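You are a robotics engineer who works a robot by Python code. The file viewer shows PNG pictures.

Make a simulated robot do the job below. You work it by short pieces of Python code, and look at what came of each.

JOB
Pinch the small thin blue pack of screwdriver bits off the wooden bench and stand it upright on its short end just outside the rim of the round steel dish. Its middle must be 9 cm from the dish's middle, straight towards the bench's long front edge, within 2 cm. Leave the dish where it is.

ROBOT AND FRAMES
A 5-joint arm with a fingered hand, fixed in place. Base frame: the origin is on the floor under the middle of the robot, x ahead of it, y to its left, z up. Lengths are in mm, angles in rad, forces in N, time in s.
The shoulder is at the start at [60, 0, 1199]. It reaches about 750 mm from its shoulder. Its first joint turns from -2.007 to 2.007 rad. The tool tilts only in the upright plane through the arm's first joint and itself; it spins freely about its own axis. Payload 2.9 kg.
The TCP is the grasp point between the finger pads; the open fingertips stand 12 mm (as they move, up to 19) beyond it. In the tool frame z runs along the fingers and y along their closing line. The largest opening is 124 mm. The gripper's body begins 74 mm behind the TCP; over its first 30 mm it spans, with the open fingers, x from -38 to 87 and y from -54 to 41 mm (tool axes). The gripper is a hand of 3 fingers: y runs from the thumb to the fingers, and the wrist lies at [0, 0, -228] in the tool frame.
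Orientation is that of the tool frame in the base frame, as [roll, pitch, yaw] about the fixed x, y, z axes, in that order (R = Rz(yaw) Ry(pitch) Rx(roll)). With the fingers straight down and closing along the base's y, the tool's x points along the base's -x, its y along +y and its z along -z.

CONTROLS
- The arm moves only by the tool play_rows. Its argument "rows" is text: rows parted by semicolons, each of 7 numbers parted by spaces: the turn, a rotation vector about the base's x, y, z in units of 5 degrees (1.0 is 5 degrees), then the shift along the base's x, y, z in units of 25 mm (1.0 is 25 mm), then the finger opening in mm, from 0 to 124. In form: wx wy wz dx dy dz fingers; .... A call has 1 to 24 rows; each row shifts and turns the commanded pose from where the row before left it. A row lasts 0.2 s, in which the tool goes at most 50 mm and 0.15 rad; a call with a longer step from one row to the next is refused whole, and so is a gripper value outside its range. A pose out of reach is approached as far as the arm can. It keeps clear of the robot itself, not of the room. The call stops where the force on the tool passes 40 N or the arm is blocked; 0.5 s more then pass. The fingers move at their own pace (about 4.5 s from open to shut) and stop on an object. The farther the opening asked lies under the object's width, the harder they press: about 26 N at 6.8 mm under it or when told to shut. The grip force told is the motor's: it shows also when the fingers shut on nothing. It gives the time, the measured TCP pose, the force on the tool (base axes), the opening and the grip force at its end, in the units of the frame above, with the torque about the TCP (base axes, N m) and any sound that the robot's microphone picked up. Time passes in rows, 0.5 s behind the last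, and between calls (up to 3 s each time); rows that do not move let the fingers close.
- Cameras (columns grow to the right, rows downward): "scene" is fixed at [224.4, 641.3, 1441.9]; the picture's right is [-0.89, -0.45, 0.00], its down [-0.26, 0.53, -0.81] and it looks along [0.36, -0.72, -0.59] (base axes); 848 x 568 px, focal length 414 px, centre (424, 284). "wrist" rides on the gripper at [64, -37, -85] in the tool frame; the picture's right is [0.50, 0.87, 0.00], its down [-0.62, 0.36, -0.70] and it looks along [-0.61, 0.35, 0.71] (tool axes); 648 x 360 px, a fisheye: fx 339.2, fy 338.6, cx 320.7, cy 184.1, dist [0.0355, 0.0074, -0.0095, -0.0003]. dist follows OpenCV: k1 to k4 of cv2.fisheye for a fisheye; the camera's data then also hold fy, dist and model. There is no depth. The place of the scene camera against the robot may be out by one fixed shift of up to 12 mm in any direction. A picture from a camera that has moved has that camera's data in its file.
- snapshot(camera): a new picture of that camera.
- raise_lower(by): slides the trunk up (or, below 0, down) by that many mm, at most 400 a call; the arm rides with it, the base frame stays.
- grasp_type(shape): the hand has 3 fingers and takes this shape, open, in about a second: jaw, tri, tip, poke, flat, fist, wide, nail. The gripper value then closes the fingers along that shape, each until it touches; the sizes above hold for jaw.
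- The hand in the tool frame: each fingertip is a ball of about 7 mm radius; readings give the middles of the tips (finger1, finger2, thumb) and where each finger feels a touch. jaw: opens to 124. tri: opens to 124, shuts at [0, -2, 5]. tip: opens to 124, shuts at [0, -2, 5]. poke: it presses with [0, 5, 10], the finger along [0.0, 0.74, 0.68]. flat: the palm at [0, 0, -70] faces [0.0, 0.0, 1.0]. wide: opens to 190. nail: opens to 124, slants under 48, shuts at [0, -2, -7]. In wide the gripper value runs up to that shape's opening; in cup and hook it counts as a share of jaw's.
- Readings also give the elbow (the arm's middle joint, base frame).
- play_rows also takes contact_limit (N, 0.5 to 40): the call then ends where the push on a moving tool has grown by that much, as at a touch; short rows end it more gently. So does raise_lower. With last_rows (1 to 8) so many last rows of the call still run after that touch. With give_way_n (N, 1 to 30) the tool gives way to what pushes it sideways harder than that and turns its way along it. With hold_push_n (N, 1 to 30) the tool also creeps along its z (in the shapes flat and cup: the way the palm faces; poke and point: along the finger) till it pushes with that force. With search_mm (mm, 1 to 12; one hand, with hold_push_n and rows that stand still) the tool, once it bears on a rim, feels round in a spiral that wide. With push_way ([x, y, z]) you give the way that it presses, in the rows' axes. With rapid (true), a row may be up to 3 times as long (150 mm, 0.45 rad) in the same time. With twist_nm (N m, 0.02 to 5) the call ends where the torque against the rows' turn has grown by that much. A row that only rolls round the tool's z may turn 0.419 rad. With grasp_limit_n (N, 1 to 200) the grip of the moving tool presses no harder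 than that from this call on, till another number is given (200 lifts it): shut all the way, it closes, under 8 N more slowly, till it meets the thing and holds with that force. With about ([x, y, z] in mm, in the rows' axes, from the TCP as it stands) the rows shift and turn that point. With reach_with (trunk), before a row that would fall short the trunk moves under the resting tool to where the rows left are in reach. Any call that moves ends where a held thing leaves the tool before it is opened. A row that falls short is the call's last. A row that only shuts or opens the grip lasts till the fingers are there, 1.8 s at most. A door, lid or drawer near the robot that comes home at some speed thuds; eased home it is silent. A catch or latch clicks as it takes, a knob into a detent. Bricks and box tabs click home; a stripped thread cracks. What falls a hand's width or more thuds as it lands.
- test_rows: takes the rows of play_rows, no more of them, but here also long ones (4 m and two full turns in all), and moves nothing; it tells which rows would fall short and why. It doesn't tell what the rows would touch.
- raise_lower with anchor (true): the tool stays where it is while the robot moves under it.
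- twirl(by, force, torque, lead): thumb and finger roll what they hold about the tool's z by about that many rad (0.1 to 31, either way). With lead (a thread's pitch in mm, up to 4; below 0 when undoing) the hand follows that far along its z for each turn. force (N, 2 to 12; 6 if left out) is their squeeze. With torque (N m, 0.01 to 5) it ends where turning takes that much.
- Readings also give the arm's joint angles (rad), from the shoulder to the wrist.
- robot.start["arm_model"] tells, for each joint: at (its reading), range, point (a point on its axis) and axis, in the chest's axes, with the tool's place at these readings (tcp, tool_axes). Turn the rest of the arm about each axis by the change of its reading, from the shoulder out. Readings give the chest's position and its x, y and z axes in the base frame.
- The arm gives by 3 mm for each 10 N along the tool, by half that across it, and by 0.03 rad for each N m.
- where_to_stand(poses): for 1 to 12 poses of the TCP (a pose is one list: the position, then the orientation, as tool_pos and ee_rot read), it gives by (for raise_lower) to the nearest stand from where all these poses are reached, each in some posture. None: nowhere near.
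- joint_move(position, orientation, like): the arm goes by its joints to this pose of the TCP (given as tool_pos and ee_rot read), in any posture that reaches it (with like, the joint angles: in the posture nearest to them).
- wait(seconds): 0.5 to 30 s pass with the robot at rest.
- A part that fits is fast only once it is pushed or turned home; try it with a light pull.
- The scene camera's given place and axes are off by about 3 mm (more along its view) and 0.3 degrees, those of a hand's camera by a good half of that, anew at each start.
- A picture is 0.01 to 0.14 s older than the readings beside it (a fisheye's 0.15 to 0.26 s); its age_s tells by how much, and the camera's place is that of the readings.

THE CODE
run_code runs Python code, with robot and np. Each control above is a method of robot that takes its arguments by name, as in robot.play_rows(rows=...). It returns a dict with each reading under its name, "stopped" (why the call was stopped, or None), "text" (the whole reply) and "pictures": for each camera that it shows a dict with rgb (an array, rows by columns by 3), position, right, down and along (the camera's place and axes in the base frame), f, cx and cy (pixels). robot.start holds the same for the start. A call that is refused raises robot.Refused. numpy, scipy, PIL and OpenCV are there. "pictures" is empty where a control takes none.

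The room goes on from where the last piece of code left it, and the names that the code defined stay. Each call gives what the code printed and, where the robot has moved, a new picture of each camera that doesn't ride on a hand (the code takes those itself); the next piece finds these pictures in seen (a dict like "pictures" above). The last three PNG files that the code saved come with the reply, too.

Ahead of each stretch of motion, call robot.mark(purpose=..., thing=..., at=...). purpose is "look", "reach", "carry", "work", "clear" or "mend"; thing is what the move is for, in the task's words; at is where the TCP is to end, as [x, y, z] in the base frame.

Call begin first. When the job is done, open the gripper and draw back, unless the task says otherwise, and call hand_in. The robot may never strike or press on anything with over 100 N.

Request:
begin()

```text
The code runs in /workdir/runs/start0.
clock: 0.0
tool_pos: [313.6, 193.0, 1140.3]
ee_rot: [-3.14, 0.001, -3.141]
wrist_force: [0.8, 0.0, -0.1]
ft_torque: [0.0, -0.02, 0.03]
width: 124.2
grip_force: 0.0
shape: jaw
fingertips: [[58.6, 34.8, 5.2], [-59.0, 33.7, 4.8], [-0.1, -69.4, 5.2]]
joint angles: [-0.648, 0.279, 0.0, 1.906, 0.0, 0.955, -0.923]
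elbow: [149.6, 69.9, 1474.0]
trunk travel left (down, up): [-740.0, 250.0]
chest position: [0.6, 2.1, 1199.8]
chest axes: [[1.0, -0.0004, -0.0001], [0.0004, 1.0, -0.0018], [0.0001, 0.0018, 1.0]]
at 0 s; pictures: scene
```

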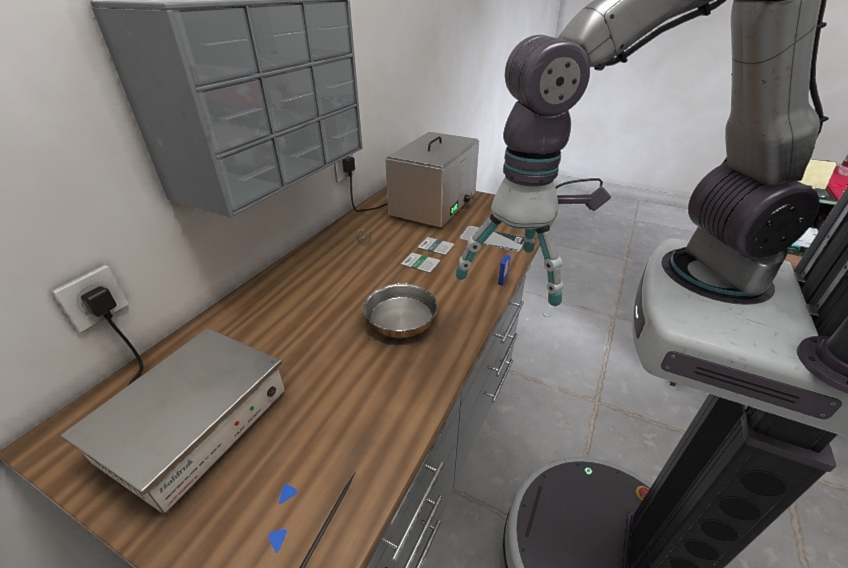

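```python
from PIL import Image
import json
print({k:v for k,v in robot.start.items() if k not in('pictures','text')})
s=robot.start['pictures']['scene']
print({k:v for k,v in s.items() if k!='rgb'})
im=Image.fromarray(s['rgb'])
im.crop((340,200,580,360)).resize((1440,960),Image.LANCZOS).save('crop.png')
w=robot.snapshot(camera='wrist')['pictures']['wrist']
print({k:v for k,v in w.items() if k!='rgb'})
Image.fromarray(w['rgb']).resize((1296,720),Image.LANCZOS).save('w.png')
```

```text
{'stopped': None, 'clock': 0.0, 'tool_pos': [313.6, 193.0, 1140.3], 'ee_rot': [-3.14, 0.001, -3.141], 'wrist_force': [0.8, 0.0, -0.1], 'ft_torque': [0.0, -0.02, 0.03], 'width': 124.2, 'grip_force': 0.0, 'shape': 'jaw', 'fingertips': [[58.6, 34.8, 5.2], [-59.0, 33.7, 4.8], [-0.1, -69.4, 5.2]], 'joint angles': [-0.648, 0.279, 0.0, 1.906, 0.0, 0.955, -0.923], 'elbow': [149.6, 69.9, 1474.0], 'trunk travel left (down, up)': [-740.0, 250.0], 'chest position': [0.6, 2.1, 1199.8], 'chest axes': [[1.0, -0.0004, -0.0001], [0.0004, 1.0, -0.0018], [0.0001, 0.0018, 1.0]], 'arm_model': {'at': [-0.64787, 0.27978, 0.0, 1.9059, 0.0, 0.95557, -0.92258], 'range': [[-1.95477, 1.95477], [-0.31416, 2.70526], [0.0, 0.0], [0.03491, 2.56563], [0.0, 0.0], [-2.00713, 2.00713], [-3.00197, 3.00197]], 'point': [[59.9, -2.0, -99.9], [59.9, -2.2, 0.1], [79.3, 12.4, 84.8], [149.9, 65.5, 273.5], [212.2, 112.6, 258.8], [312.3, 188.6, 170.2], [312.4, 188.8, 100.2]], 'axis': [[0.0001, 0.0018, -1.0], [-0.6036, 0.7973, 0.0014], [0.0, 0.0, 0.0], [-0.6036, 0.7973, 0.0014], [0.0, 0.0, 0.0], [-0.6036, 0.7973, 0.0014], [0.0003, 0.002, -1.0]], 'slides': [False, False, False, False, False, False, False], 'tcp': [312.4, 189.1, -58.0], 'tool_axes': [[-1.0, 0.0003, -0.0003], [0.0003, 1.0, 0.002], [0.0003, 0.002, -1.0]]}}
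{'position': array([ 224.4,  641.3, 1441.9]), 'right': array([-0.8934, -0.4492,  0.    ]), 'down': array([-0.2646,  0.5263, -0.8081]), 'along': array([ 0.363 , -0.7219, -0.5891]), 'f': 414.0, 'cx': 424.0, 'cy': 284.0, 'age_s': 0.047}
{'position': array([ 247.9,  155.9, 1226.1]), 'right': array([-0.4999,  0.8661, -0.0037]), 'down': array([0.616 , 0.3585, 0.7014]), 'along': array([ 0.6087,  0.3484, -0.7128]), 'f': 339.2, 'cx': 320.7, 'cy': 184.1, 'fy': 338.6, 'dist': array([ 0.0355,  0.0074, -0.0095, -0.0003]), 'model': 'fisheye', 'age_s': 0.21}
at 0 s; pictures: crop.png, w.png
```

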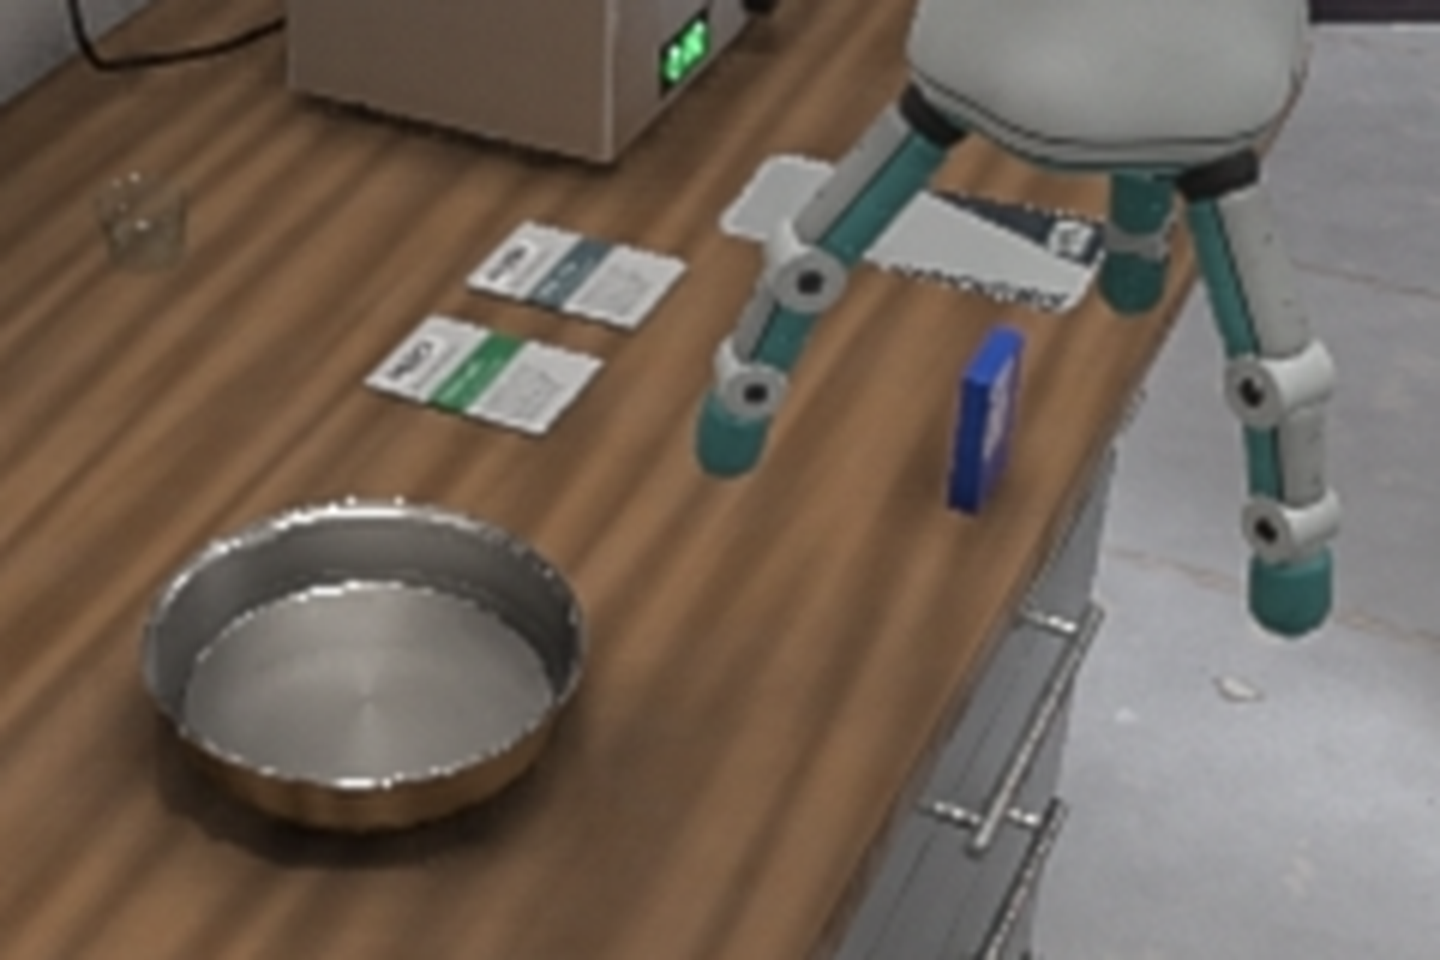

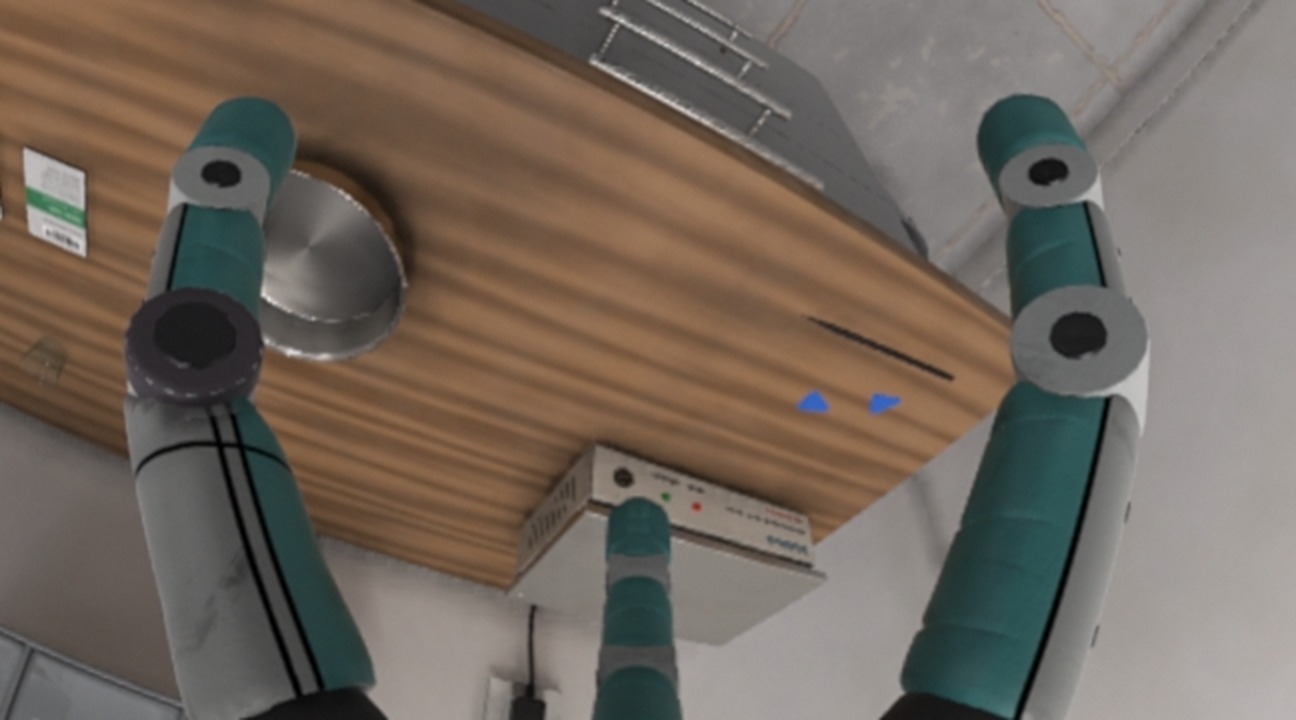

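```python
import cv2
def ray(c,u,v):
    if c.get('model')=='fisheye':
        K=np.array([[c['f'],0,c['cx']],[0,c['fy'],c['cy']],[0,0,1.]])
        x,y=cv2.fisheye.undistortPoints(np.array([[[u,v]]],float),K,np.array(c['dist'],float))[0,0]
    else: x,y=(u-c['cx'])/c['f'],(v-c['cy'])/c['f']
    d=np.array(c['along'])+x*np.array(c['right'])+y*np.array(c['down'])
    return np.array(c['position'],float),d/np.linalg.norm(d)
def proj(c,P):
    d=np.atleast_2d(np.array(P,float))-c['position']
    q=np.stack([d@c['right'],d@c['down'],d@c['along']],1)
    if c.get('model')=='fisheye':
        r=np.hypot(q[:,0],q[:,1]);t=np.arctan2(r,q[:,2]);k=c['dist']
        td=t*(1+k[0]*t**2+k[1]*t**4+k[2]*t**6+k[3]*t**8)
        return np.stack([c['cx']+c['f']*td*q[:,0]/r,c['cy']+c['fy']*td*q[:,1]/r],1)
    return np.stack([c['cx']+c['f']*q[:,0]/q[:,2],c['cy']+c['f']*q[:,1]/q[:,2]],1)
def tri(*rs):
    A=np.zeros((3,3));b=np.zeros(3)
    for o,d in rs:
        M=np.eye(3)-np.outer(d,d);A+=M;b+=M@o
    p=np.linalg.solve(A,b)
    return p.round(1),[round(float(np.linalg.norm(np.cross(p-o,d))),1) for o,d in rs]
def onz(c,u,v,z):
    o,d=ray(c,u,v);return (o+d*(z-o[2])/d[2]).round(1)
w0=w;s0=s
def C(u,v):return 340+(u+.5)/6-.5,200+(v+.5)/6-.5
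def W(u,v):return (u+.5)/2-.5,(v+.5)/2-.5
print('tri1',tri(ray(s,288,493),ray(w,*W(814,404))))
print('tri2',tri(ray(s,277.5,539.5),ray(w,*W(883,404))))
print('rod',tri(ray(s,354,473),ray(w,*W(807,318))))
for a,b in [((603,362),(24,148)),((545,434),(85,171)),((364,381),(87,257)),((430,315),(29,233))]:
    print('card',tri(ray(s,*C(*a)),ray(w,*W(*b))))
print('dish floor',tri(ray(s,*C(367,695)),ray(w,*W(311,250))))
im.crop((485,245,525,295)).resize((960,1200),Image.BICUBIC).save('crop.png')
im.crop((355,275,445,345)).resize((1260,980),Image.BICUBIC).save('crop2.png')
```

```text
tri1 (array([519.5, 466.1, 872.5]), [3.2, 3.2])
tri2 (array([491.2, 517.3, 871.9]), [3.2, 3.2])
rod (array([453. , 402.2, 874.4]), [4.0, 4.0])
card (array([ 584.4, -167.1,  870.6]), [2.1, 2.1])
card (array([ 582. , -106.6,  871.1]), [2.5, 2.5])
card (array([ 666.1, -106.7,  871.4]), [2.9, 2.9])
card (array([ 668.5, -168.7,  869.9]), [1.9, 1.9])
dish floor (array([557.3,  82.2, 885.3]), [3.2, 3.2])
at 0 s; pictures: crop.png, crop2.png
```

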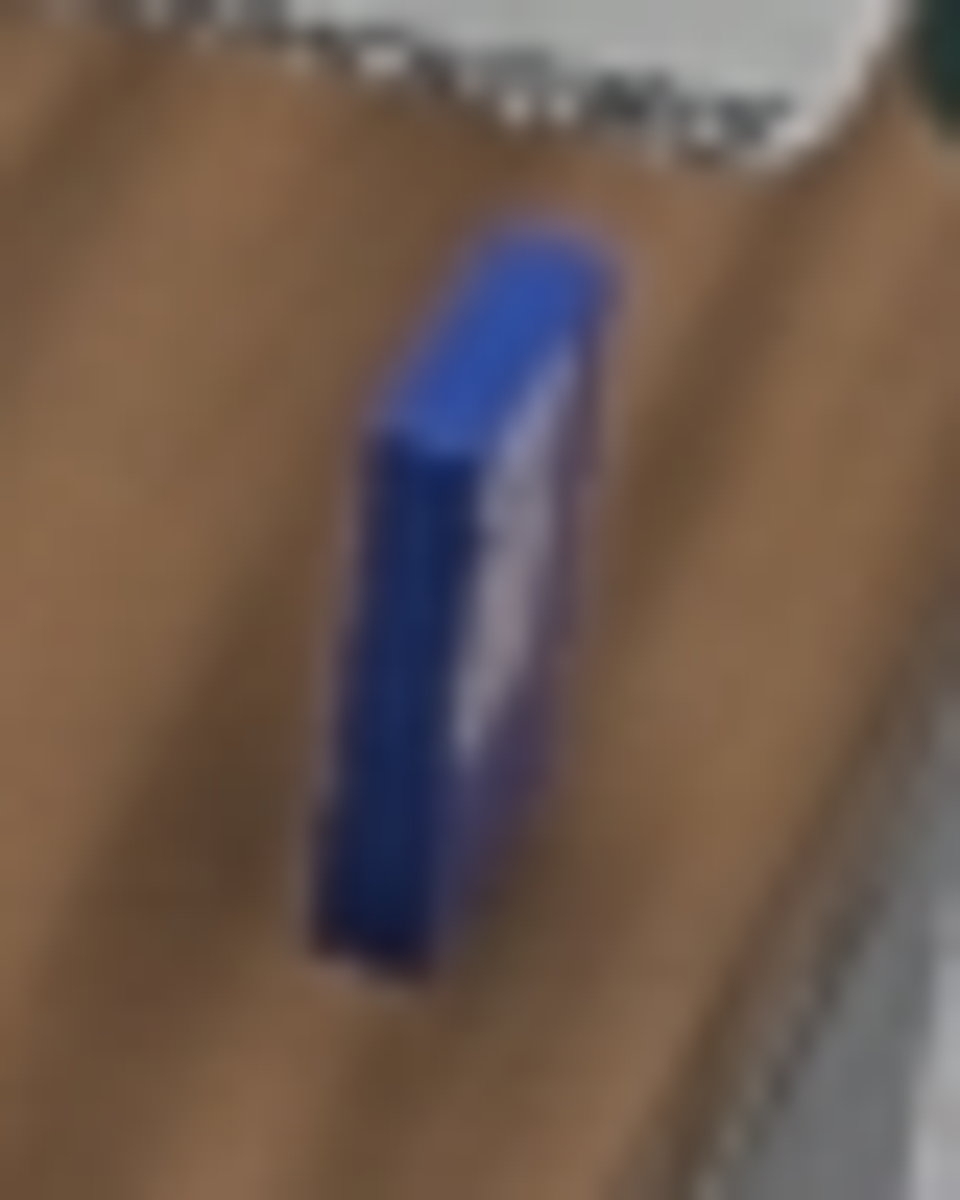

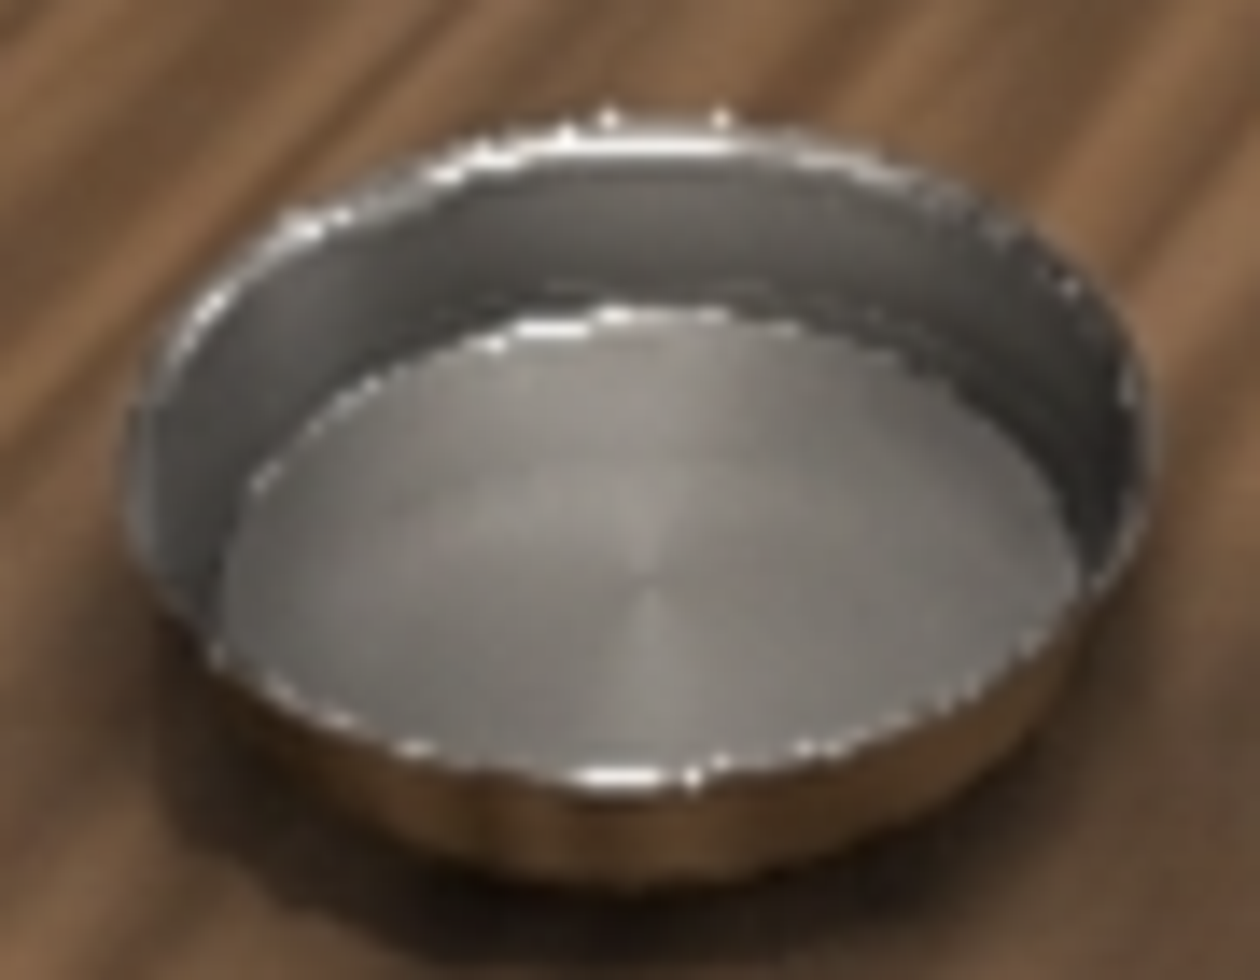

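```python
from scipy.spatial.transform import Rotation as Rot
from scipy.optimize import least_squares
st=robot.start
R0=Rot.from_euler('xyz',st['ee_rot']).as_matrix()
tips=np.array(st['fingertips'])@R0.T+st['tool_pos']
print(tips); print('scene tips',(proj(s,tips)-[340,200]+.5)*6); print('wrist tips',(proj(w,tips)+.5)*2)
def P(u,v):return 485+(u+.5)/24-.5,245+(v+.5)/24-.5
def D(u,v):return 355+(u+.5)/14-.5,275+(v+.5)/14-.5
Z=871
for p in [(308,955),(432,985),(555,790)]:print('bottom',onz(s,*P(*p),Z))
for h in (50,55,60,65,70):
    print(h,[onz(s,*P(*p),Z+h) for p in [(368,425),(485,455),(615,250),(500,222)]])
for p in [(370,562),(420,465),(458,392),(500,315),(520,277)]:print('edge',onz(s,*p,Z))
for p in [(415,0),(600,80),(820,195),(1000,315)]:print('edge w',onz(w,*W(*p),Z))
rimS=[D(*p) for p in [(130,450),(205,305),(305,228),(480,160),(660,140),(860,165),(1010,232),(1120,340),(1152,450),(1100,590),(960,700),(820,752),(620,778),(415,748),(280,692),(160,590)]]
rimW=[W(*p) for p in [(300,172),(340,190),(375,222),(398,260),(405,290),(392,330),(360,352),(325,359),(290,354),(266,344)]]
def res(x):
    return [np.hypot(*(onz2(c,*p,x[2])[:2]-x[:2]))-x[3] for c,L in((s,rimS),(w,rimW)) for p in L]
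def onz2(c,u,v,z):
    o,d=ray(c,u,v);return (o+d*(z-o[2])/d[2])
r=least_squares(res,[557,80,900,70]);print(r.x,r.fun.round(1))
```

```text
[[ 254.9846756   227.75694159 1134.98598491]
 [ 372.58484593  226.72727603 1135.5053361 ]
 [ 313.74622441  123.59188069 1135.21063925]]
scene tips [[1309.46581778  619.82795159]
 [ 757.63881379  461.36818302]
 [1153.49602294  302.65803054]]
wrist tips [[1015.6323688   155.98215063]
 [ 639.76710644  525.19644539]
 [ 259.59677889  149.80772918]]
bottom [ 422.4 -134.2  871. ]
bottom [ 410.  -134.9  871. ]
bottom [ 409.3 -172.   871. ]
50 [array([ 427.6, -151.5,  921. ]), array([ 416. , -151.4,  921. ]), array([ 415.9, -192.6,  921. ]), array([ 427.6, -192.6,  921. ])]
55 [array([ 425.6, -143.9,  926. ]), array([ 414.1, -143.8,  926. ]), array([ 414. , -184.6,  926. ]), array([ 425.6, -184.6,  926. ])]
60 [array([ 423.7, -136.2,  931. ]), array([ 412.3, -136.2,  931. ]), array([ 412.2, -176.6,  931. ]), array([ 423.7, -176.6,  931. ])]
65 [array([ 421.7, -128.6,  936. ]), array([ 410.4, -128.6,  936. ]), array([ 410.3, -168.6,  936. ]), array([ 421.7, -168.6,  936. ])]
70 [array([ 419.8, -121. ,  941. ]), array([ 408.6, -121. ,  941. ]), array([ 408.5, -160.6,  941. ]), array([ 419.8, -160.6,  941. ])]
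edge [376.7 485.  871. ]
edge [379.5 346.  871. ]
edge [381.8 197.7 871. ]
edge [381.9 -31.  871. ]
edge [ 383.4 -187.1  871. ]
edge w [377.   92.6 871. ]
edge w [373.3 200.7 871. ]
edge w [369.  348.8 871. ]
edge w [370. 530. 871.]
[558.77150247  78.45909221 909.47063265  74.2559911 ] [ 2.1  2.5  2.4  2.1  1.   0.1 -1.4 -2.  -2.3 -2.9 -3.6 -3.8 -3.3 -2.7
 -1.4  1.3  4.   4.6  3.9  3.6  3.7  1.4 -1.4 -1.8 -2.5 -3.7]
at 0 s; pictures: none, as the robot has not moved
```

```python
pairs=[((288,493),W(814,404)),((277.5,539.5),W(883,404)),((354,473),W(807,318))]+[(C(*a),W(*b)) for a,b in [((603,362),(24,148)),((545,434),(85,171)),((364,381),(87,257)),((430,315),(29,233))]]
tipobs=np.array([C(1290,597),C(730,442),C(1132,283)])
def shifted(x):
    c=dict(s0);c['position']=s0['position']+x[:3]
    Rr=Rot.from_rotvec(x[4:7]).as_matrix()
    for k in('right','down','along'):c[k]=Rr@s0[k]
    return c
def wsh(c0,x):
    c=dict(c0);Rr=Rot.from_rotvec(x).as_matrix()
    for k in('right','down','along'):c[k]=Rr@c0[k]
    return c
def f(x):
    c=shifted(x);ww=wsh(w0,x[7:10]);o=[]
    for a,b in pairs:o+=list((onz2(c,*a,x[3])-onz2(ww,*b,x[3]))[:2]/1.5)
    o+=list((proj(c,tips)-tipobs).ravel()/0.7)
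    o+=list(x[:3]/7)+list(x[4:7]/0.004)+list(x[7:10]/0.003)
    return o
r=least_squares(f,[0,0,0,871,0,0,0,0,0,0],x_scale=[1]*4+[.001]*6);print(r.x.round(4),np.round(r.fun,1))
s=shifted(r.x);Z=r.x[3];w=wsh(w0,r.x[7:10])
for p in [(308,955),(432,985),(555,790)]:print('bottom',onz(s,*P(*p),Z))
for h in (60,62):
    print(h,[onz(s,*P(*p),Z+h) for p in [(368,425),(485,455),(615,250),(500,222)]])
for p in [(370,562),(420,465),(458,392),(500,315),(520,277)]:print('edge',onz(s,*p,Z))
rr=least_squares(res,[557,80,900,70]);print(rr.x,rr.fun.round(1))
print('dish floor',tri(ray(s,*D(650,578)),ray(w,*W(311,250))))
```

```text
[-4.553300e+00 -3.474700e+00 -6.803900e+00  8.758685e+02 -1.200000e-03
 -2.000000e-04 -2.000000e-04  2.300000e-03  0.000000e+00 -1.100000e-03] [-0.3  0.4 -0.3  0.7  0.9 -0.9 -0.5  0.3 -0.  -0.1  0.7 -1.  -0.5  0.7
 -0.6  0.4  0.5 -0.3  0.3 -0.  -0.7 -0.5 -1.  -0.3 -0.1 -0.   0.8  0.
 -0.4]
bottom [ 414.1 -123.9  875.9]
bottom [ 402.  -124.6  875.9]
bottom [ 401.3 -161.1  875.9]
60 [array([ 415. , -124.1,  935.9]), array([ 403.8, -124.1,  935.9]), array([ 403.7, -163.7,  935.9]), array([ 415. , -163.7,  935.9])]
62 [array([ 414.2, -121.1,  937.9]), array([ 403. , -121. ,  937.9]), array([ 403. , -160.5,  937.9]), array([ 414.2, -160.5,  937.9])]
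edge [369.2 483.9 875.9]
edge [371.9 347.6 875.9]
edge [374.3 202.2 875.9]
edge [374.4 -22.4 875.9]
edge [ 375.9 -175.9  875.9]
[551.5677219   82.94890772 912.63288227  72.62043806] [ 0.1 -0.3 -0.5 -0.6 -0.9 -0.6 -0.9 -0.2  0.4  0.7  0.1 -0.3 -0.4 -1.
 -0.7  0.6  1.4  1.  -0.4 -0.5  0.1 -0.3 -0.8  0.8  1.7  1.3]
dish floor (array([550.2,  84.6, 888. ]), [0.2, 0.2])
at 0 s; pictures: none, as the robot has not moved
```

```python
Rg=np.array([[0,1,0],[1,0,0],[0,0,-1.]])  # columns: tool x=+y, tool y=+x, z down
def rows_from(pts,rots,ws):
    o=[]
    for i in range(1,len(pts)):
        d=(pts[i]-pts[i-1])/25; a=np.degrees(rots[i]-rots[i-1])/5
        o.append(' '.join(f'{v:.4f}' for v in [*a,*d])+f' {ws[i]:.1f}')
    return '; '.join(o)
def ease(n):
    t=np.linspace(0,1,n+1);return 3*t**2-2*t**3
def show(r):
    print({k:r[k] for k in r if k not in('text','pictures','chest axes','chest position','elbow','trunk travel left (down, up)')})
p0=np.array(st['tool_pos']);p1=np.array([412.7,-143,985.])
rv=Rot.from_matrix(Rg@R0.T).as_rotvec();print(rv)
e=ease(18)[:,None]
pc=np.array([405,-125,1090.])
pts=(1-e)**2*p0+2*e*(1-e)*pc+e**2*p1
rows=rows_from(pts,e*rv,[52]*19)
print(np.linalg.norm(np.diff(pts,axis=0),axis=1).max())
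t=robot.test_rows(rows=rows);print(t['text'])
eg=list(Rot.from_matrix(Rg).as_euler('xyz'))
print(robot.where_to_stand(poses=[[412.7,-143,985]+eg,[412.7,-143,930]+eg,[465,83,930]+eg,[465,83,1050]+eg])['text'])
```

```text
[ 2.03656759e-03 -4.64903268e-04 -1.57138768e+00]
37.9938752354543
every row is in reach
fingertips at the last pose, as now bent (base frame): [[446.0, -85.0, 980.0], [445.0, -203.0, 980.0], [342.0, -144.0, 980.0]]
by: 0.0
at 0 s; pictures: scene
```

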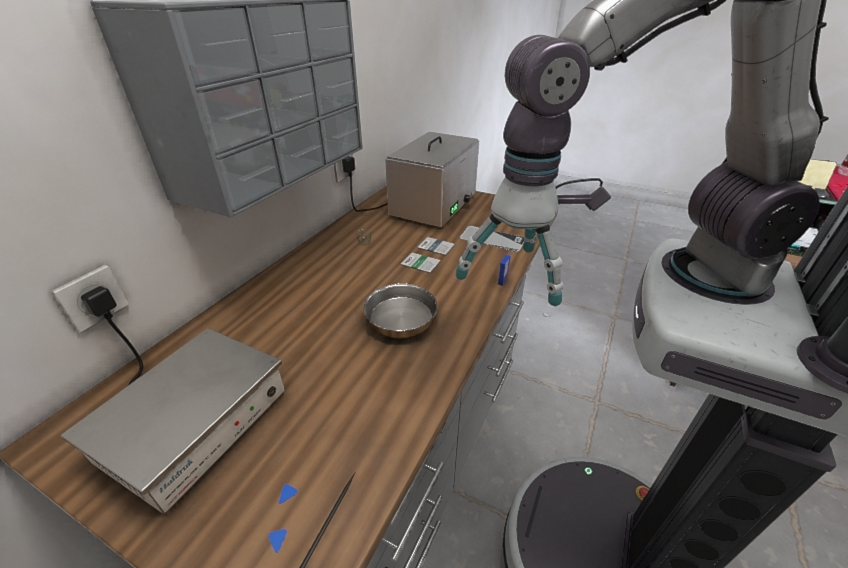

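```python
TH='small thin blue pack of screwdriver bits'
robot.mark(purpose='reach',thing=TH,at=[412.7,-143,985])
r=robot.grasp_type(shape='tip');show(r)
r=robot.play_rows(rows=rows);show(r);r1=r
w1=robot.snapshot(camera='wrist')['pictures']['wrist']
s1=robot.snapshot(camera='scene')['pictures']['scene']
Image.fromarray(w1['rgb']).resize((1296,720),Image.LANCZOS).save('w.png')
Image.fromarray(s1['rgb']).crop((455,190,565,300)).resize((1100,1100),Image.BICUBIC).save('crop.png')
```

```text
{'stopped': None, 'clock': 0.9, 'tool_pos': [313.1, 192.9, 1140.0], 'ee_rot': [-3.14, 0.001, -3.141], 'wrist_force': [0.5, 1.3, -0.7], 'ft_torque': [0.04, -0.01, 0.02], 'width': 124.2, 'grip_force': 0.1, 'shape': 'tip', 'fingertips': [[58.6, 34.8, 5.2], [-59.0, 33.7, 4.8], [-0.1, -69.4, 5.2]], 'joint angles': [-0.648, 0.279, 0.0, 1.908, 0.0, 0.955, -0.922]}
{'stopped': None, 'clock': 5.6, 'tool_pos': [410.7, -141.9, 986.2], 'ee_rot': [3.141, 0.0, 1.568], 'wrist_force': [-0.5, 0.1, -0.1], 'ft_torque': [-0.02, -0.02, -0.02], 'width': 51.5, 'grip_force': 0.1, 'shape': 'tip', 'fingertips': [[28.4, 16.1, 5.4], [-28.5, 16.2, 4.7], [-0.2, -32.1, 5.2]], 'joint angles': [0.389, 0.77, 0.0, 1.801, 0.0, 0.569, -0.387], "joints allow a turn about the tool's z of": [3.316, -2.618]}
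at 6 s; pictures: scene, w.png, crop.png
```

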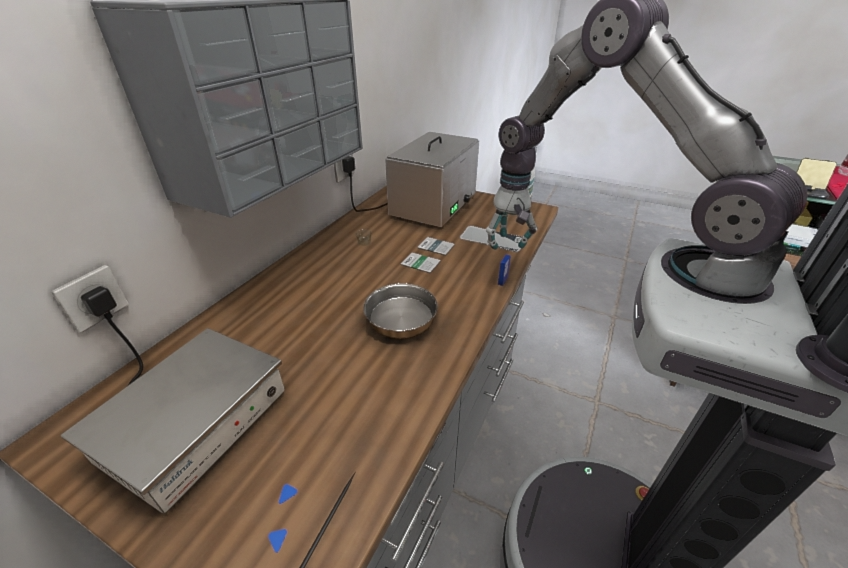

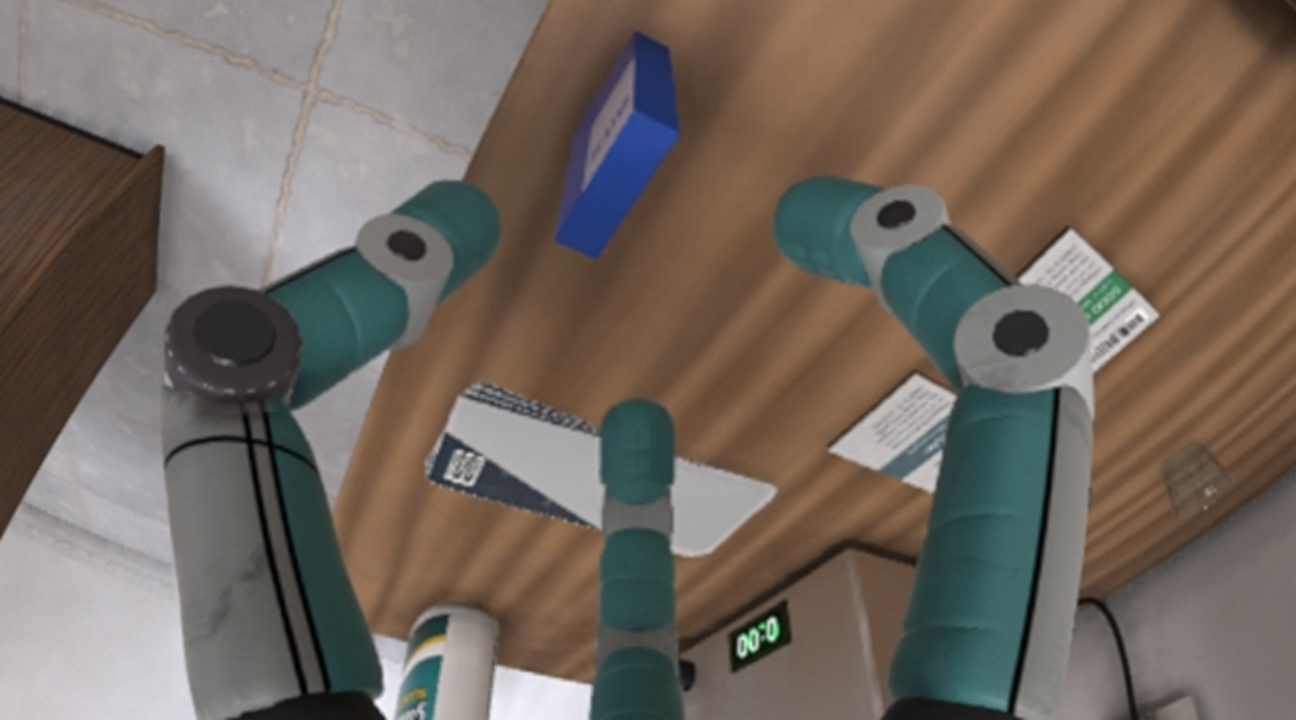

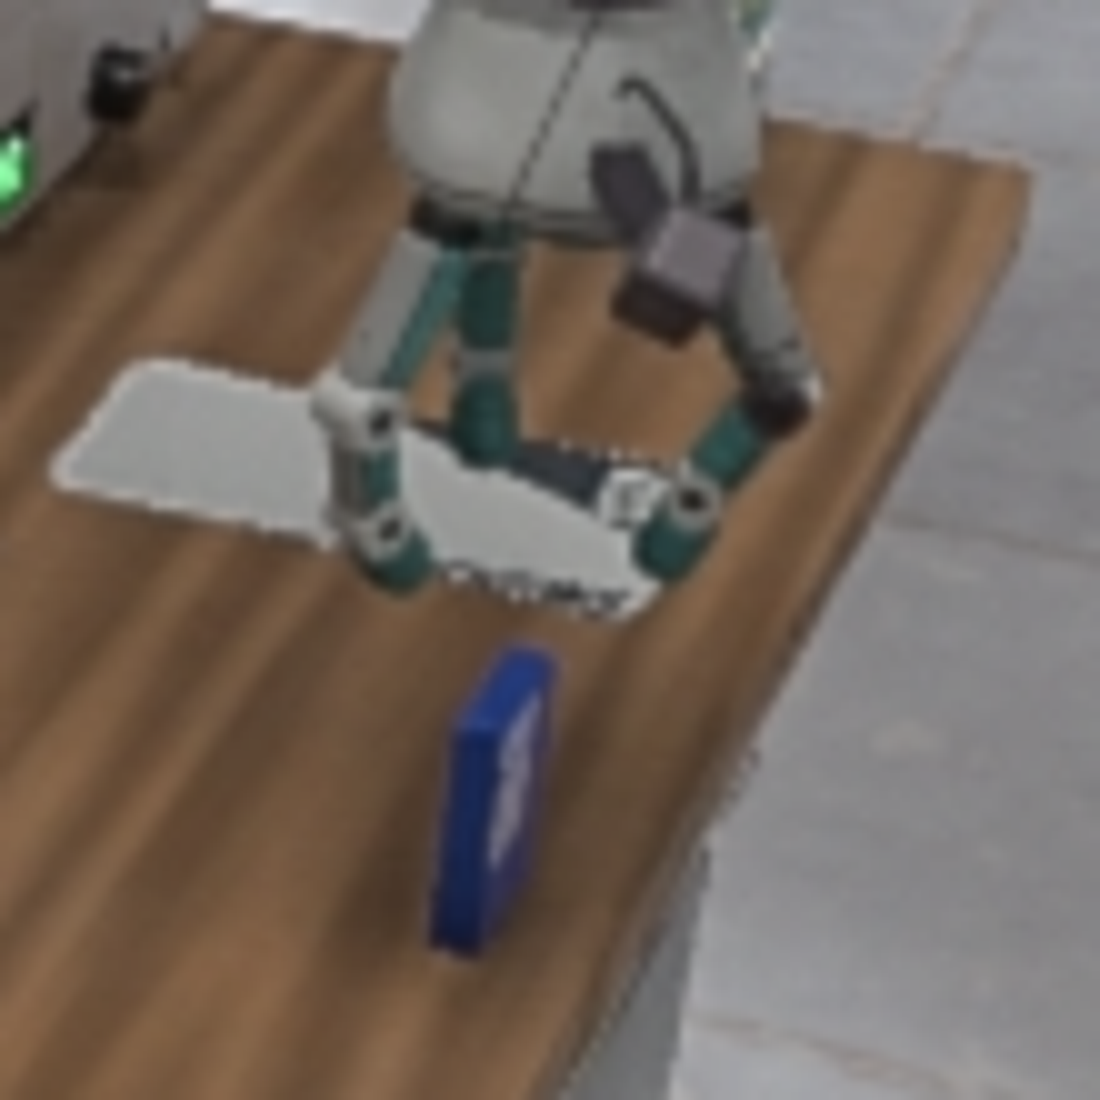

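```python
print({k:v for k,v in w1.items() if k!='rgb'})
rs=robot.snapshot(camera='wrist');w1=rs['pictures']['wrist'];print(rs['text'])
print({k:v for k,v in w1.items() if k!='rgb'})
Image.fromarray(w1['rgb']).crop((260,5,360,140)).resize((800,1080),Image.BICUBIC).save('w.png')
# corners: (sx,sy,top)
obsW={(-1,1,1):(636,108),(1,1,1):(680,132),(1,-1,1):(596,259),(-1,-1,1):(555,240),(-1,1,0):(637,31),(1,1,0):(669,47)}
obsS={(1,1,0):(308,955),(-1,1,0):(432,985),(-1,-1,0):(555,790),(1,1,1):(368,425),(-1,1,1):(485,455),(-1,-1,1):(615,250),(1,-1,1):(500,222)}
def corner(b,k):
    cx,cy,z,yaw,t,wd,h=b;c,sn=np.cos(yaw),np.sin(yaw);a,bb=k[0]*t/2,k[1]*wd/2
    return [cx+c*a-sn*bb,cy+sn*a+c*bb,z+h*k[2]]
def fb(b):
    o=[]
    for k,p in obsW.items():o+=list(proj(w1,corner(b,k))[0]-W(*p))
    for k,p in obsS.items():o+=list(proj(s,corner(b,k))[0]-P(*p))
    return o
b=least_squares(fb,[408,-143,876,0,11.5,40,61]);print(b.x.round(3),b.fun.round(1))
for a,bb in [((85,171),(1070,228)),((87,257),(1159,316))]:print('card w0-w1',tri(ray(w0,*W(*a)),ray(w1,*W(*bb))))
for a,bb in [((545,434),(1070,228)),((364,381),(1159,316)),((636,328),(918,373)),((688,262),(829,450))]:print('card s-w1',tri(ray(s,*C(*a)),ray(w1,*W(*bb))))
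R1=Rot.from_euler('xyz',r1['ee_rot']).as_matrix();tips1=np.array(r1['fingertips'])@R1.T+r1['tool_pos']
print((proj(s,tips1)-[455,190]+.5)*10,(proj(w1,tips1)+.5)*2)
for p in [(550,0),(470,160),(390,355),(335,505)]:print('edge',onz(w1,*W(*p),Z))
```

```text
{'position': array([ 373.8,  -78.4, 1070.3]), 'right': array([8.674e-01, 4.977e-01, 2.000e-04]), 'down': array([ 0.3548, -0.6185,  0.7011]), 'along': array([ 0.3491, -0.6081, -0.7131]), 'f': 339.2, 'cx': 320.7, 'cy': 184.1, 'fy': 338.6, 'dist': array([ 0.0355,  0.0074, -0.0095, -0.0003]), 'model': 'fisheye', 'age_s': 0.209}
taken
{'position': array([ 373.8,  -78.4, 1070.3]), 'right': array([8.674e-01, 4.977e-01, 2.000e-04]), 'down': array([ 0.3548, -0.6185,  0.7011]), 'along': array([ 0.3491, -0.6081, -0.7131]), 'f': 339.2, 'cx': 320.7, 'cy': 184.1, 'fy': 338.6, 'dist': array([ 0.0355,  0.0074, -0.0095, -0.0003]), 'model': 'fisheye', 'age_s': 0.209}
[ 406.856 -148.502  871.992    0.      11.065   39.467   60.668] [ 0.1  0.3  0.2 -0.   0.2 -0.1  0.6  0.4  0.3 -0.4  0.7  0.6  1.2  0.5
  0.7  0.5  0.7 -0.2  1.6  0.5  1.6  0.5  1.4  0.5  1.5  0.5]
card w0-w1 (array([ 572.5, -100. ,  876.3]), [1.0, 1.0])
card w0-w1 (array([ 656.5, -100.7,  874.9]), [1.0, 1.0])
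card s-w1 (array([ 573. , -100.2,  875.3]), [0.7, 0.7])
card s-w1 (array([ 656. , -100.7,  875.3]), [1.1, 1.1])
card s-w1 (array([ 573.1, -188.4,  875.9]), [0.6, 0.6])
card s-w1 (array([ 575. , -249.3,  874.8]), [1.5, 1.5])
[[406.99521846 561.47554792]
 [490.17820912 442.22619678]
 [665.25562566 551.87731794]] [[822.72171089 229.3394329 ]
 [643.20273159 435.31455413]
 [468.70220845 233.22315844]]
edge [ 374.8 -131.6  875.9]
edge [ 374.5 -190.2  875.9]
edge [ 375.3 -288.8  875.9]
edge [ 374.7 -420.   875.9]
at 6 s; pictures: w.png
```

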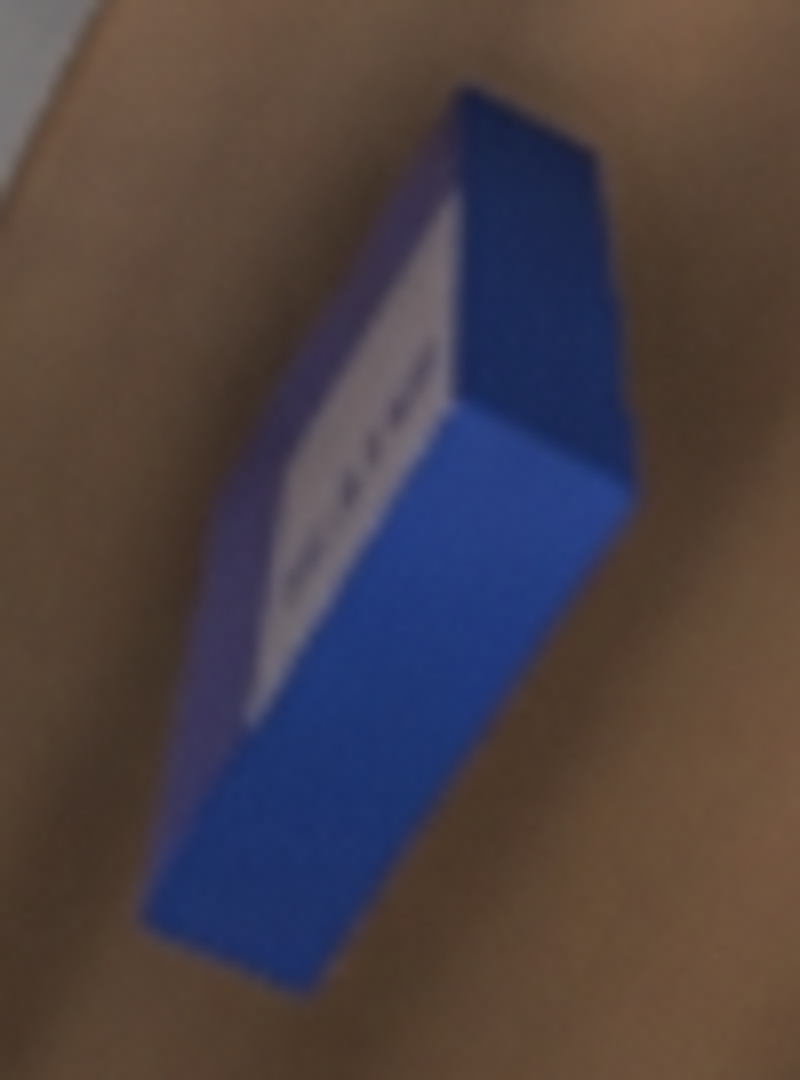

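```python
def Q(u,v):return 260+(u+.5)/8-.5,5+(v+.5)/8-.5
oW={(-1,1,1):Q(462,398),(1,1,1):Q(640,492),(1,-1,1):Q(308,1000),(-1,-1,1):Q(138,920),(-1,1,0):Q(464,82),(1,1,0):Q(597,150),(-1,-1,0):Q(214,500)}
tw0=np.array([W(1021,140),W(639,528),W(251,141)]);tw1=np.array([W(820,222),W(638,435),W(455,226)])
def wcal(c0,x):
    B=np.stack([c0['right'],c0['down'],c0['along']],1)
    c=wsh(c0,B@x[3:6]);c['position']=c0['position']+B@x[:3];return c
p_s1=[((545,434),(1070,228)),((364,381),(1159,316)),((636,328),(918,373)),((688,262),(829,450))]
def F(x):
    c=shifted(x);Zz=x[3];a0=wcal(w0,x[7:13]);a1=wcal(w1,x[7:13]);o=[]
    for a,b in pairs:o+=list((onz2(c,*a,Zz)-onz2(a0,*b,Zz))[:2]/2)
    for a,b in p_s1:o+=list((onz2(c,*C(*a),Zz)-onz2(a1,*W(*b),Zz))[:2]/2)
    o+=list((proj(c,tips)-tipobs).ravel()/1.0)
    o+=list((proj(a0,tips)-tw0).ravel()/4)+list((proj(a1,tips1)-tw1).ravel()/4)
    bx=[x[13],x[14],Zz,*x[15:19]]
    for k,p in oW.items():o+=list((proj(a1,corner(bx,k))[0]-p)/0.5)
    for k,p in obsS.items():o+=list((proj(c,corner(bx,k))[0]-P(*p))/0.8)
    o+=[(np.hypot(*(onz2(cc,*p,x[21])[:2]-x[19:21]))-x[22])/1.5 for cc,L in((c,rimS),(a0,rimW)) for p in L]
    o+=list(x[:3]/7)+list(x[4:7]/0.004)+list(x[7:10]/1.5)+list(x[10:13]/0.003)
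    return o
x0=[0,0,0,875]+[0]*9+[407,-147,0,11,39,60,552,83,912,73]
J=least_squares(F,x0,x_scale=[1]*4+[.001]*3+[1]*3+[.001]*3+[1,1,.01]+[1]*7)
np.set_printoptions(suppress=True)
X=J.x;print('scene',X[:3],X[4:7],'Z',X[3],'\nwrist',X[7:13],'\npack',X[13:19],'\ndish',X[19:],np.abs(J.fun).max())
print(np.sqrt(np.diag(np.linalg.inv(J.jac.T@J.jac))).round(3))
```

```text
scene [-3.66487308 -0.94128773 -3.55627675] [ 0.00003973  0.00319618 -0.00136427] Z 874.0224162142877 
wrist [ 0.99559683  0.48537096  1.4004845   0.0007376  -0.00049956  0.00403122] 
pack [ 407.64544977 -147.9641912    -0.00512792   11.22146185   38.72709405
   60.20778028] 
dish [551.33198046  83.33671064 911.6846372   72.75172373] 1.3555156901286125
[1.569 2.542 2.558 1.809 0.002 0.002 0.002 0.557 0.592 0.887 0.002 0.002
 0.002 0.632 0.898 0.005 0.215 0.396 0.682 1.8   1.279 1.913 0.563]
at 6 s; pictures: none, as the robot has not moved
```

```python
robot.mark(purpose='reach',thing=TH,at=[411.7,-147.8,928])
e=ease(7)[:,None]
e2=np.minimum(1,e*1.6)
pts=e2*np.array([1.0,-5.3,0])+e*np.array([0,0,-57.5])
r=robot.play_rows(rows=rows_from(pts,e*np.zeros(3),[42]*8));show(r);r2=r
w2=robot.snapshot(camera='wrist')['pictures']['wrist'];print(w2['position'])
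def overlay(c,bx,name):
    img=cv2.resize(np.ascontiguousarray(c['rgb']),None,fx=2,fy=2,interpolation=cv2.INTER_CUBIC)
    for k in [(a,b_,t) for a in(-1,1) for b_ in(-1,1) for t in(0,1)]:
        u=(proj(c,corner(bx,k))[0]+.5)*2
        cv2.circle(img,(int(u[0]),int(u[1])),3,(255,255,0),-1)
    Image.fromarray(img).save(name)
bx=[X[13],X[14],X[3],*X[15:19]]
overlay(wcal(w2,X[7:13]),bx,'w.png')
```

```text
{'stopped': None, 'clock': 7.4, 'tool_pos': [412.9, -149.8, 926.2], 'ee_rot': [3.141, 0.0, 1.568], 'wrist_force': [-0.1, -0.8, -0.4], 'ft_torque': [0.02, 0.0, 0.01], 'width': 41.4, 'grip_force': 0.0, 'shape': 'tip', 'fingertips': [[24.2, 13.4, 5.2], [-24.5, 12.9, 5.9], [0.1, -28.1, 4.9]], 'joint angles': [0.403, 0.937, 0.0, 1.766, 0.0, 0.438, -0.401], "joints allow a turn about the tool's z of": [3.316, -2.618]}
[ 375.5  -86.2 1012.2]
at 7 s; pictures: scene, w.png
```

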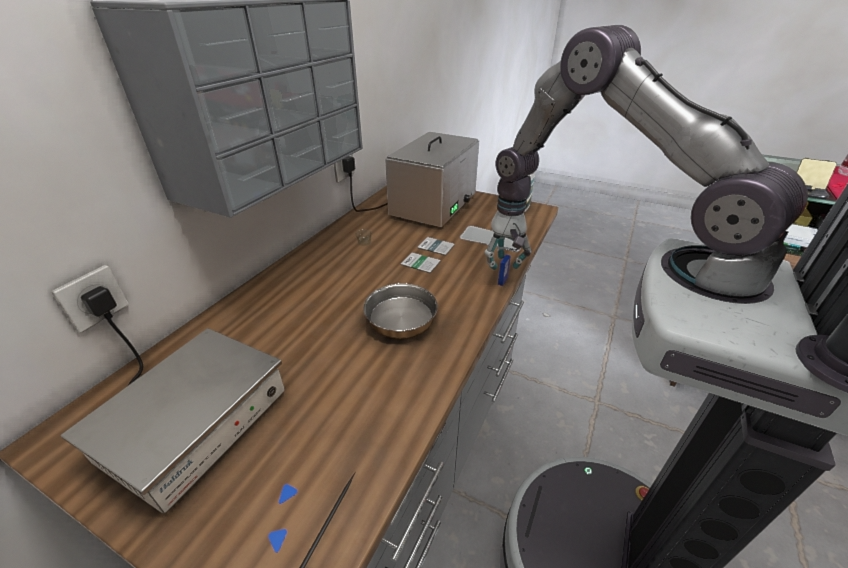

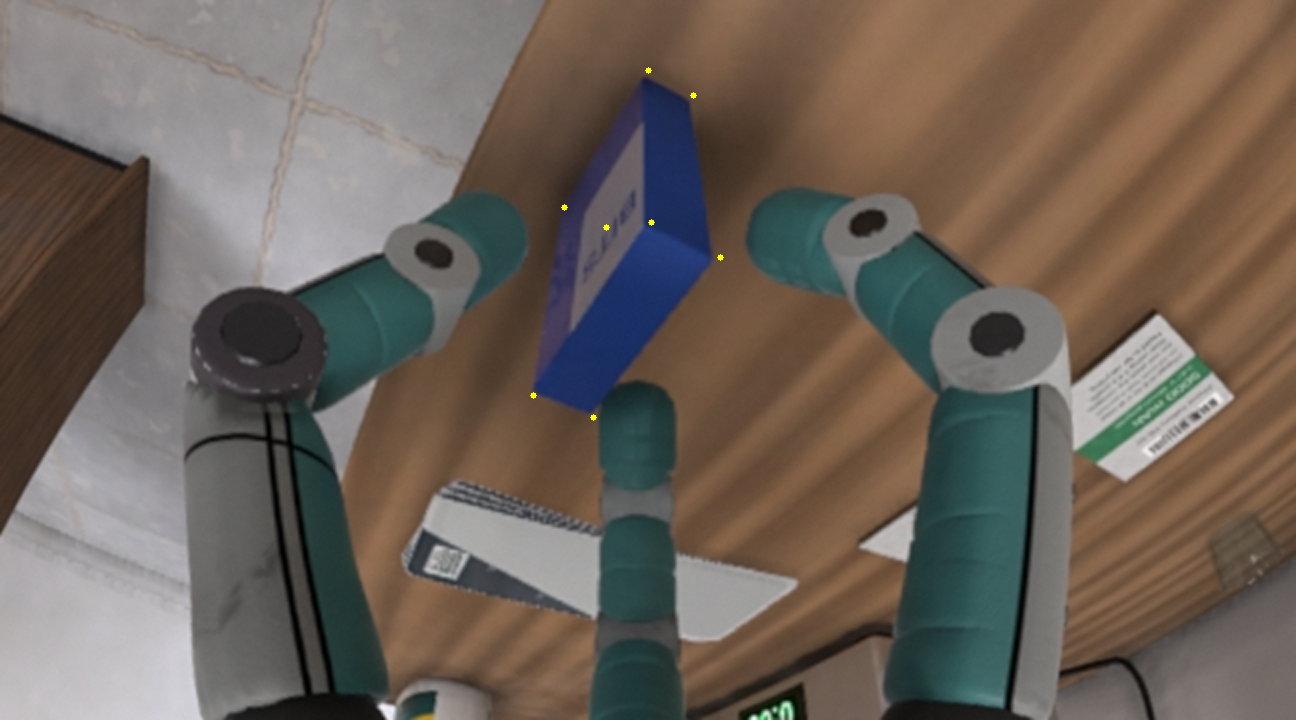

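```python
o2={(-1,1,1):W(645,225),(1,1,1):W(712,259),(1,-1,1):W(592,413),(-1,-1,1):W(533,391),(-1,1,0):W(644,77),(1,1,0):W(689,101)}
def F2(x):
    a1=wcal(w1,X[7:13]);a2=wcal(w2,X[7:13]);a2['position']=a2['position']+x[7:10];o=[]
    for k,p in oW.items():o+=list((proj(a1,corner(x[:7],k))[0]-p)/0.5)
    for k,p in o2.items():o+=list((proj(a2,corner(x[:7],k))[0]-p)/0.5)
    return o+list(x[7:10]/1.0)
j=least_squares(F2,bx+[0,0,0]);print(j.x.round(2),np.abs(j.fun).max())
print('TCP est',np.array(r2['tool_pos'])+j.x[7:10])
```

```text
[ 409.55 -152.04  862.65   -0.     11.95   40.89   63.6    -0.57    2.09
   -0.22] 2.0852190863508877
TCP est [ 412.33488314 -147.71478091  925.98462978]
at 7 s; pictures: none, as the robot has not moved
```

```python
rs=robot.snapshot(camera='wrist');w2b=rs['pictures']['wrist'];print(w2b['position'],w2b['along'],w1['along'])
def F3(x):
    a2=wcal(w2,X[7:13]);a2['position']=a2['position']+x[:3];a2=wsh(a2,x[3:6]);o=[]
    for k,p in o2.items():o+=list((proj(a2,corner(bx,k))[0]-p)/0.5)
    a1=wcal(w1,X[7:13])
    for p,q in [((1070,228),(1156,311)),((1159,316),(1234,397)),((829,450),(859,546))]:
        o+=list((proj(a2,onz2(a1,*W(*p),X[3]))[0]-W(*q))/0.5)
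    return o+list(x[3:6]/0.002)
j=least_squares(F3,np.zeros(6));print(j.x.round(4),j.fun.round(1))
print('TCP est',np.array(r2['tool_pos'])+j.x[:3])
for p,q in [((1070,228),(1156,311)),((1159,316),(1234,397)),((829,450),(859,546))]:
    print(tri(ray(wcal(w1,X[7:13]),*W(*p)),ray(wcal(w2,X[7:13]),*W(*q))))
overlay(wcal(w2b,X[7:13]),bx,'w.png')
Image.fromarray(seen['scene']['rgb']).crop((465,220,545,300)).resize((1120,1120),Image.BICUBIC).save('crop.png')
```

```text
[ 375.5  -86.2 1012.2] [ 0.3481 -0.6098 -0.712 ] [ 0.3491 -0.6081 -0.7131]
[-0.2635  2.3147  2.9953  0.0011  0.0021 -0.0019] [ 0.1  0.2  0.4 -0.7 -1.3  0.6  0.   0.8  0.4 -0.6  0.3 -0.2 -0.4  0.7
 -1.3  0.1  1.  -1.5  0.6  1.1 -0.9]
TCP est [ 412.63649371 -147.48525229  929.1952649 ]
(array([ 583.7, -102.8,  865.3]), [0.8, 0.8])
(array([ 667.3, -103. ,  867.3]), [0.6, 0.6])
(array([ 577.3, -252.3,  871. ]), [0.8, 0.8])
at 7 s; pictures: w.png, crop.png
```

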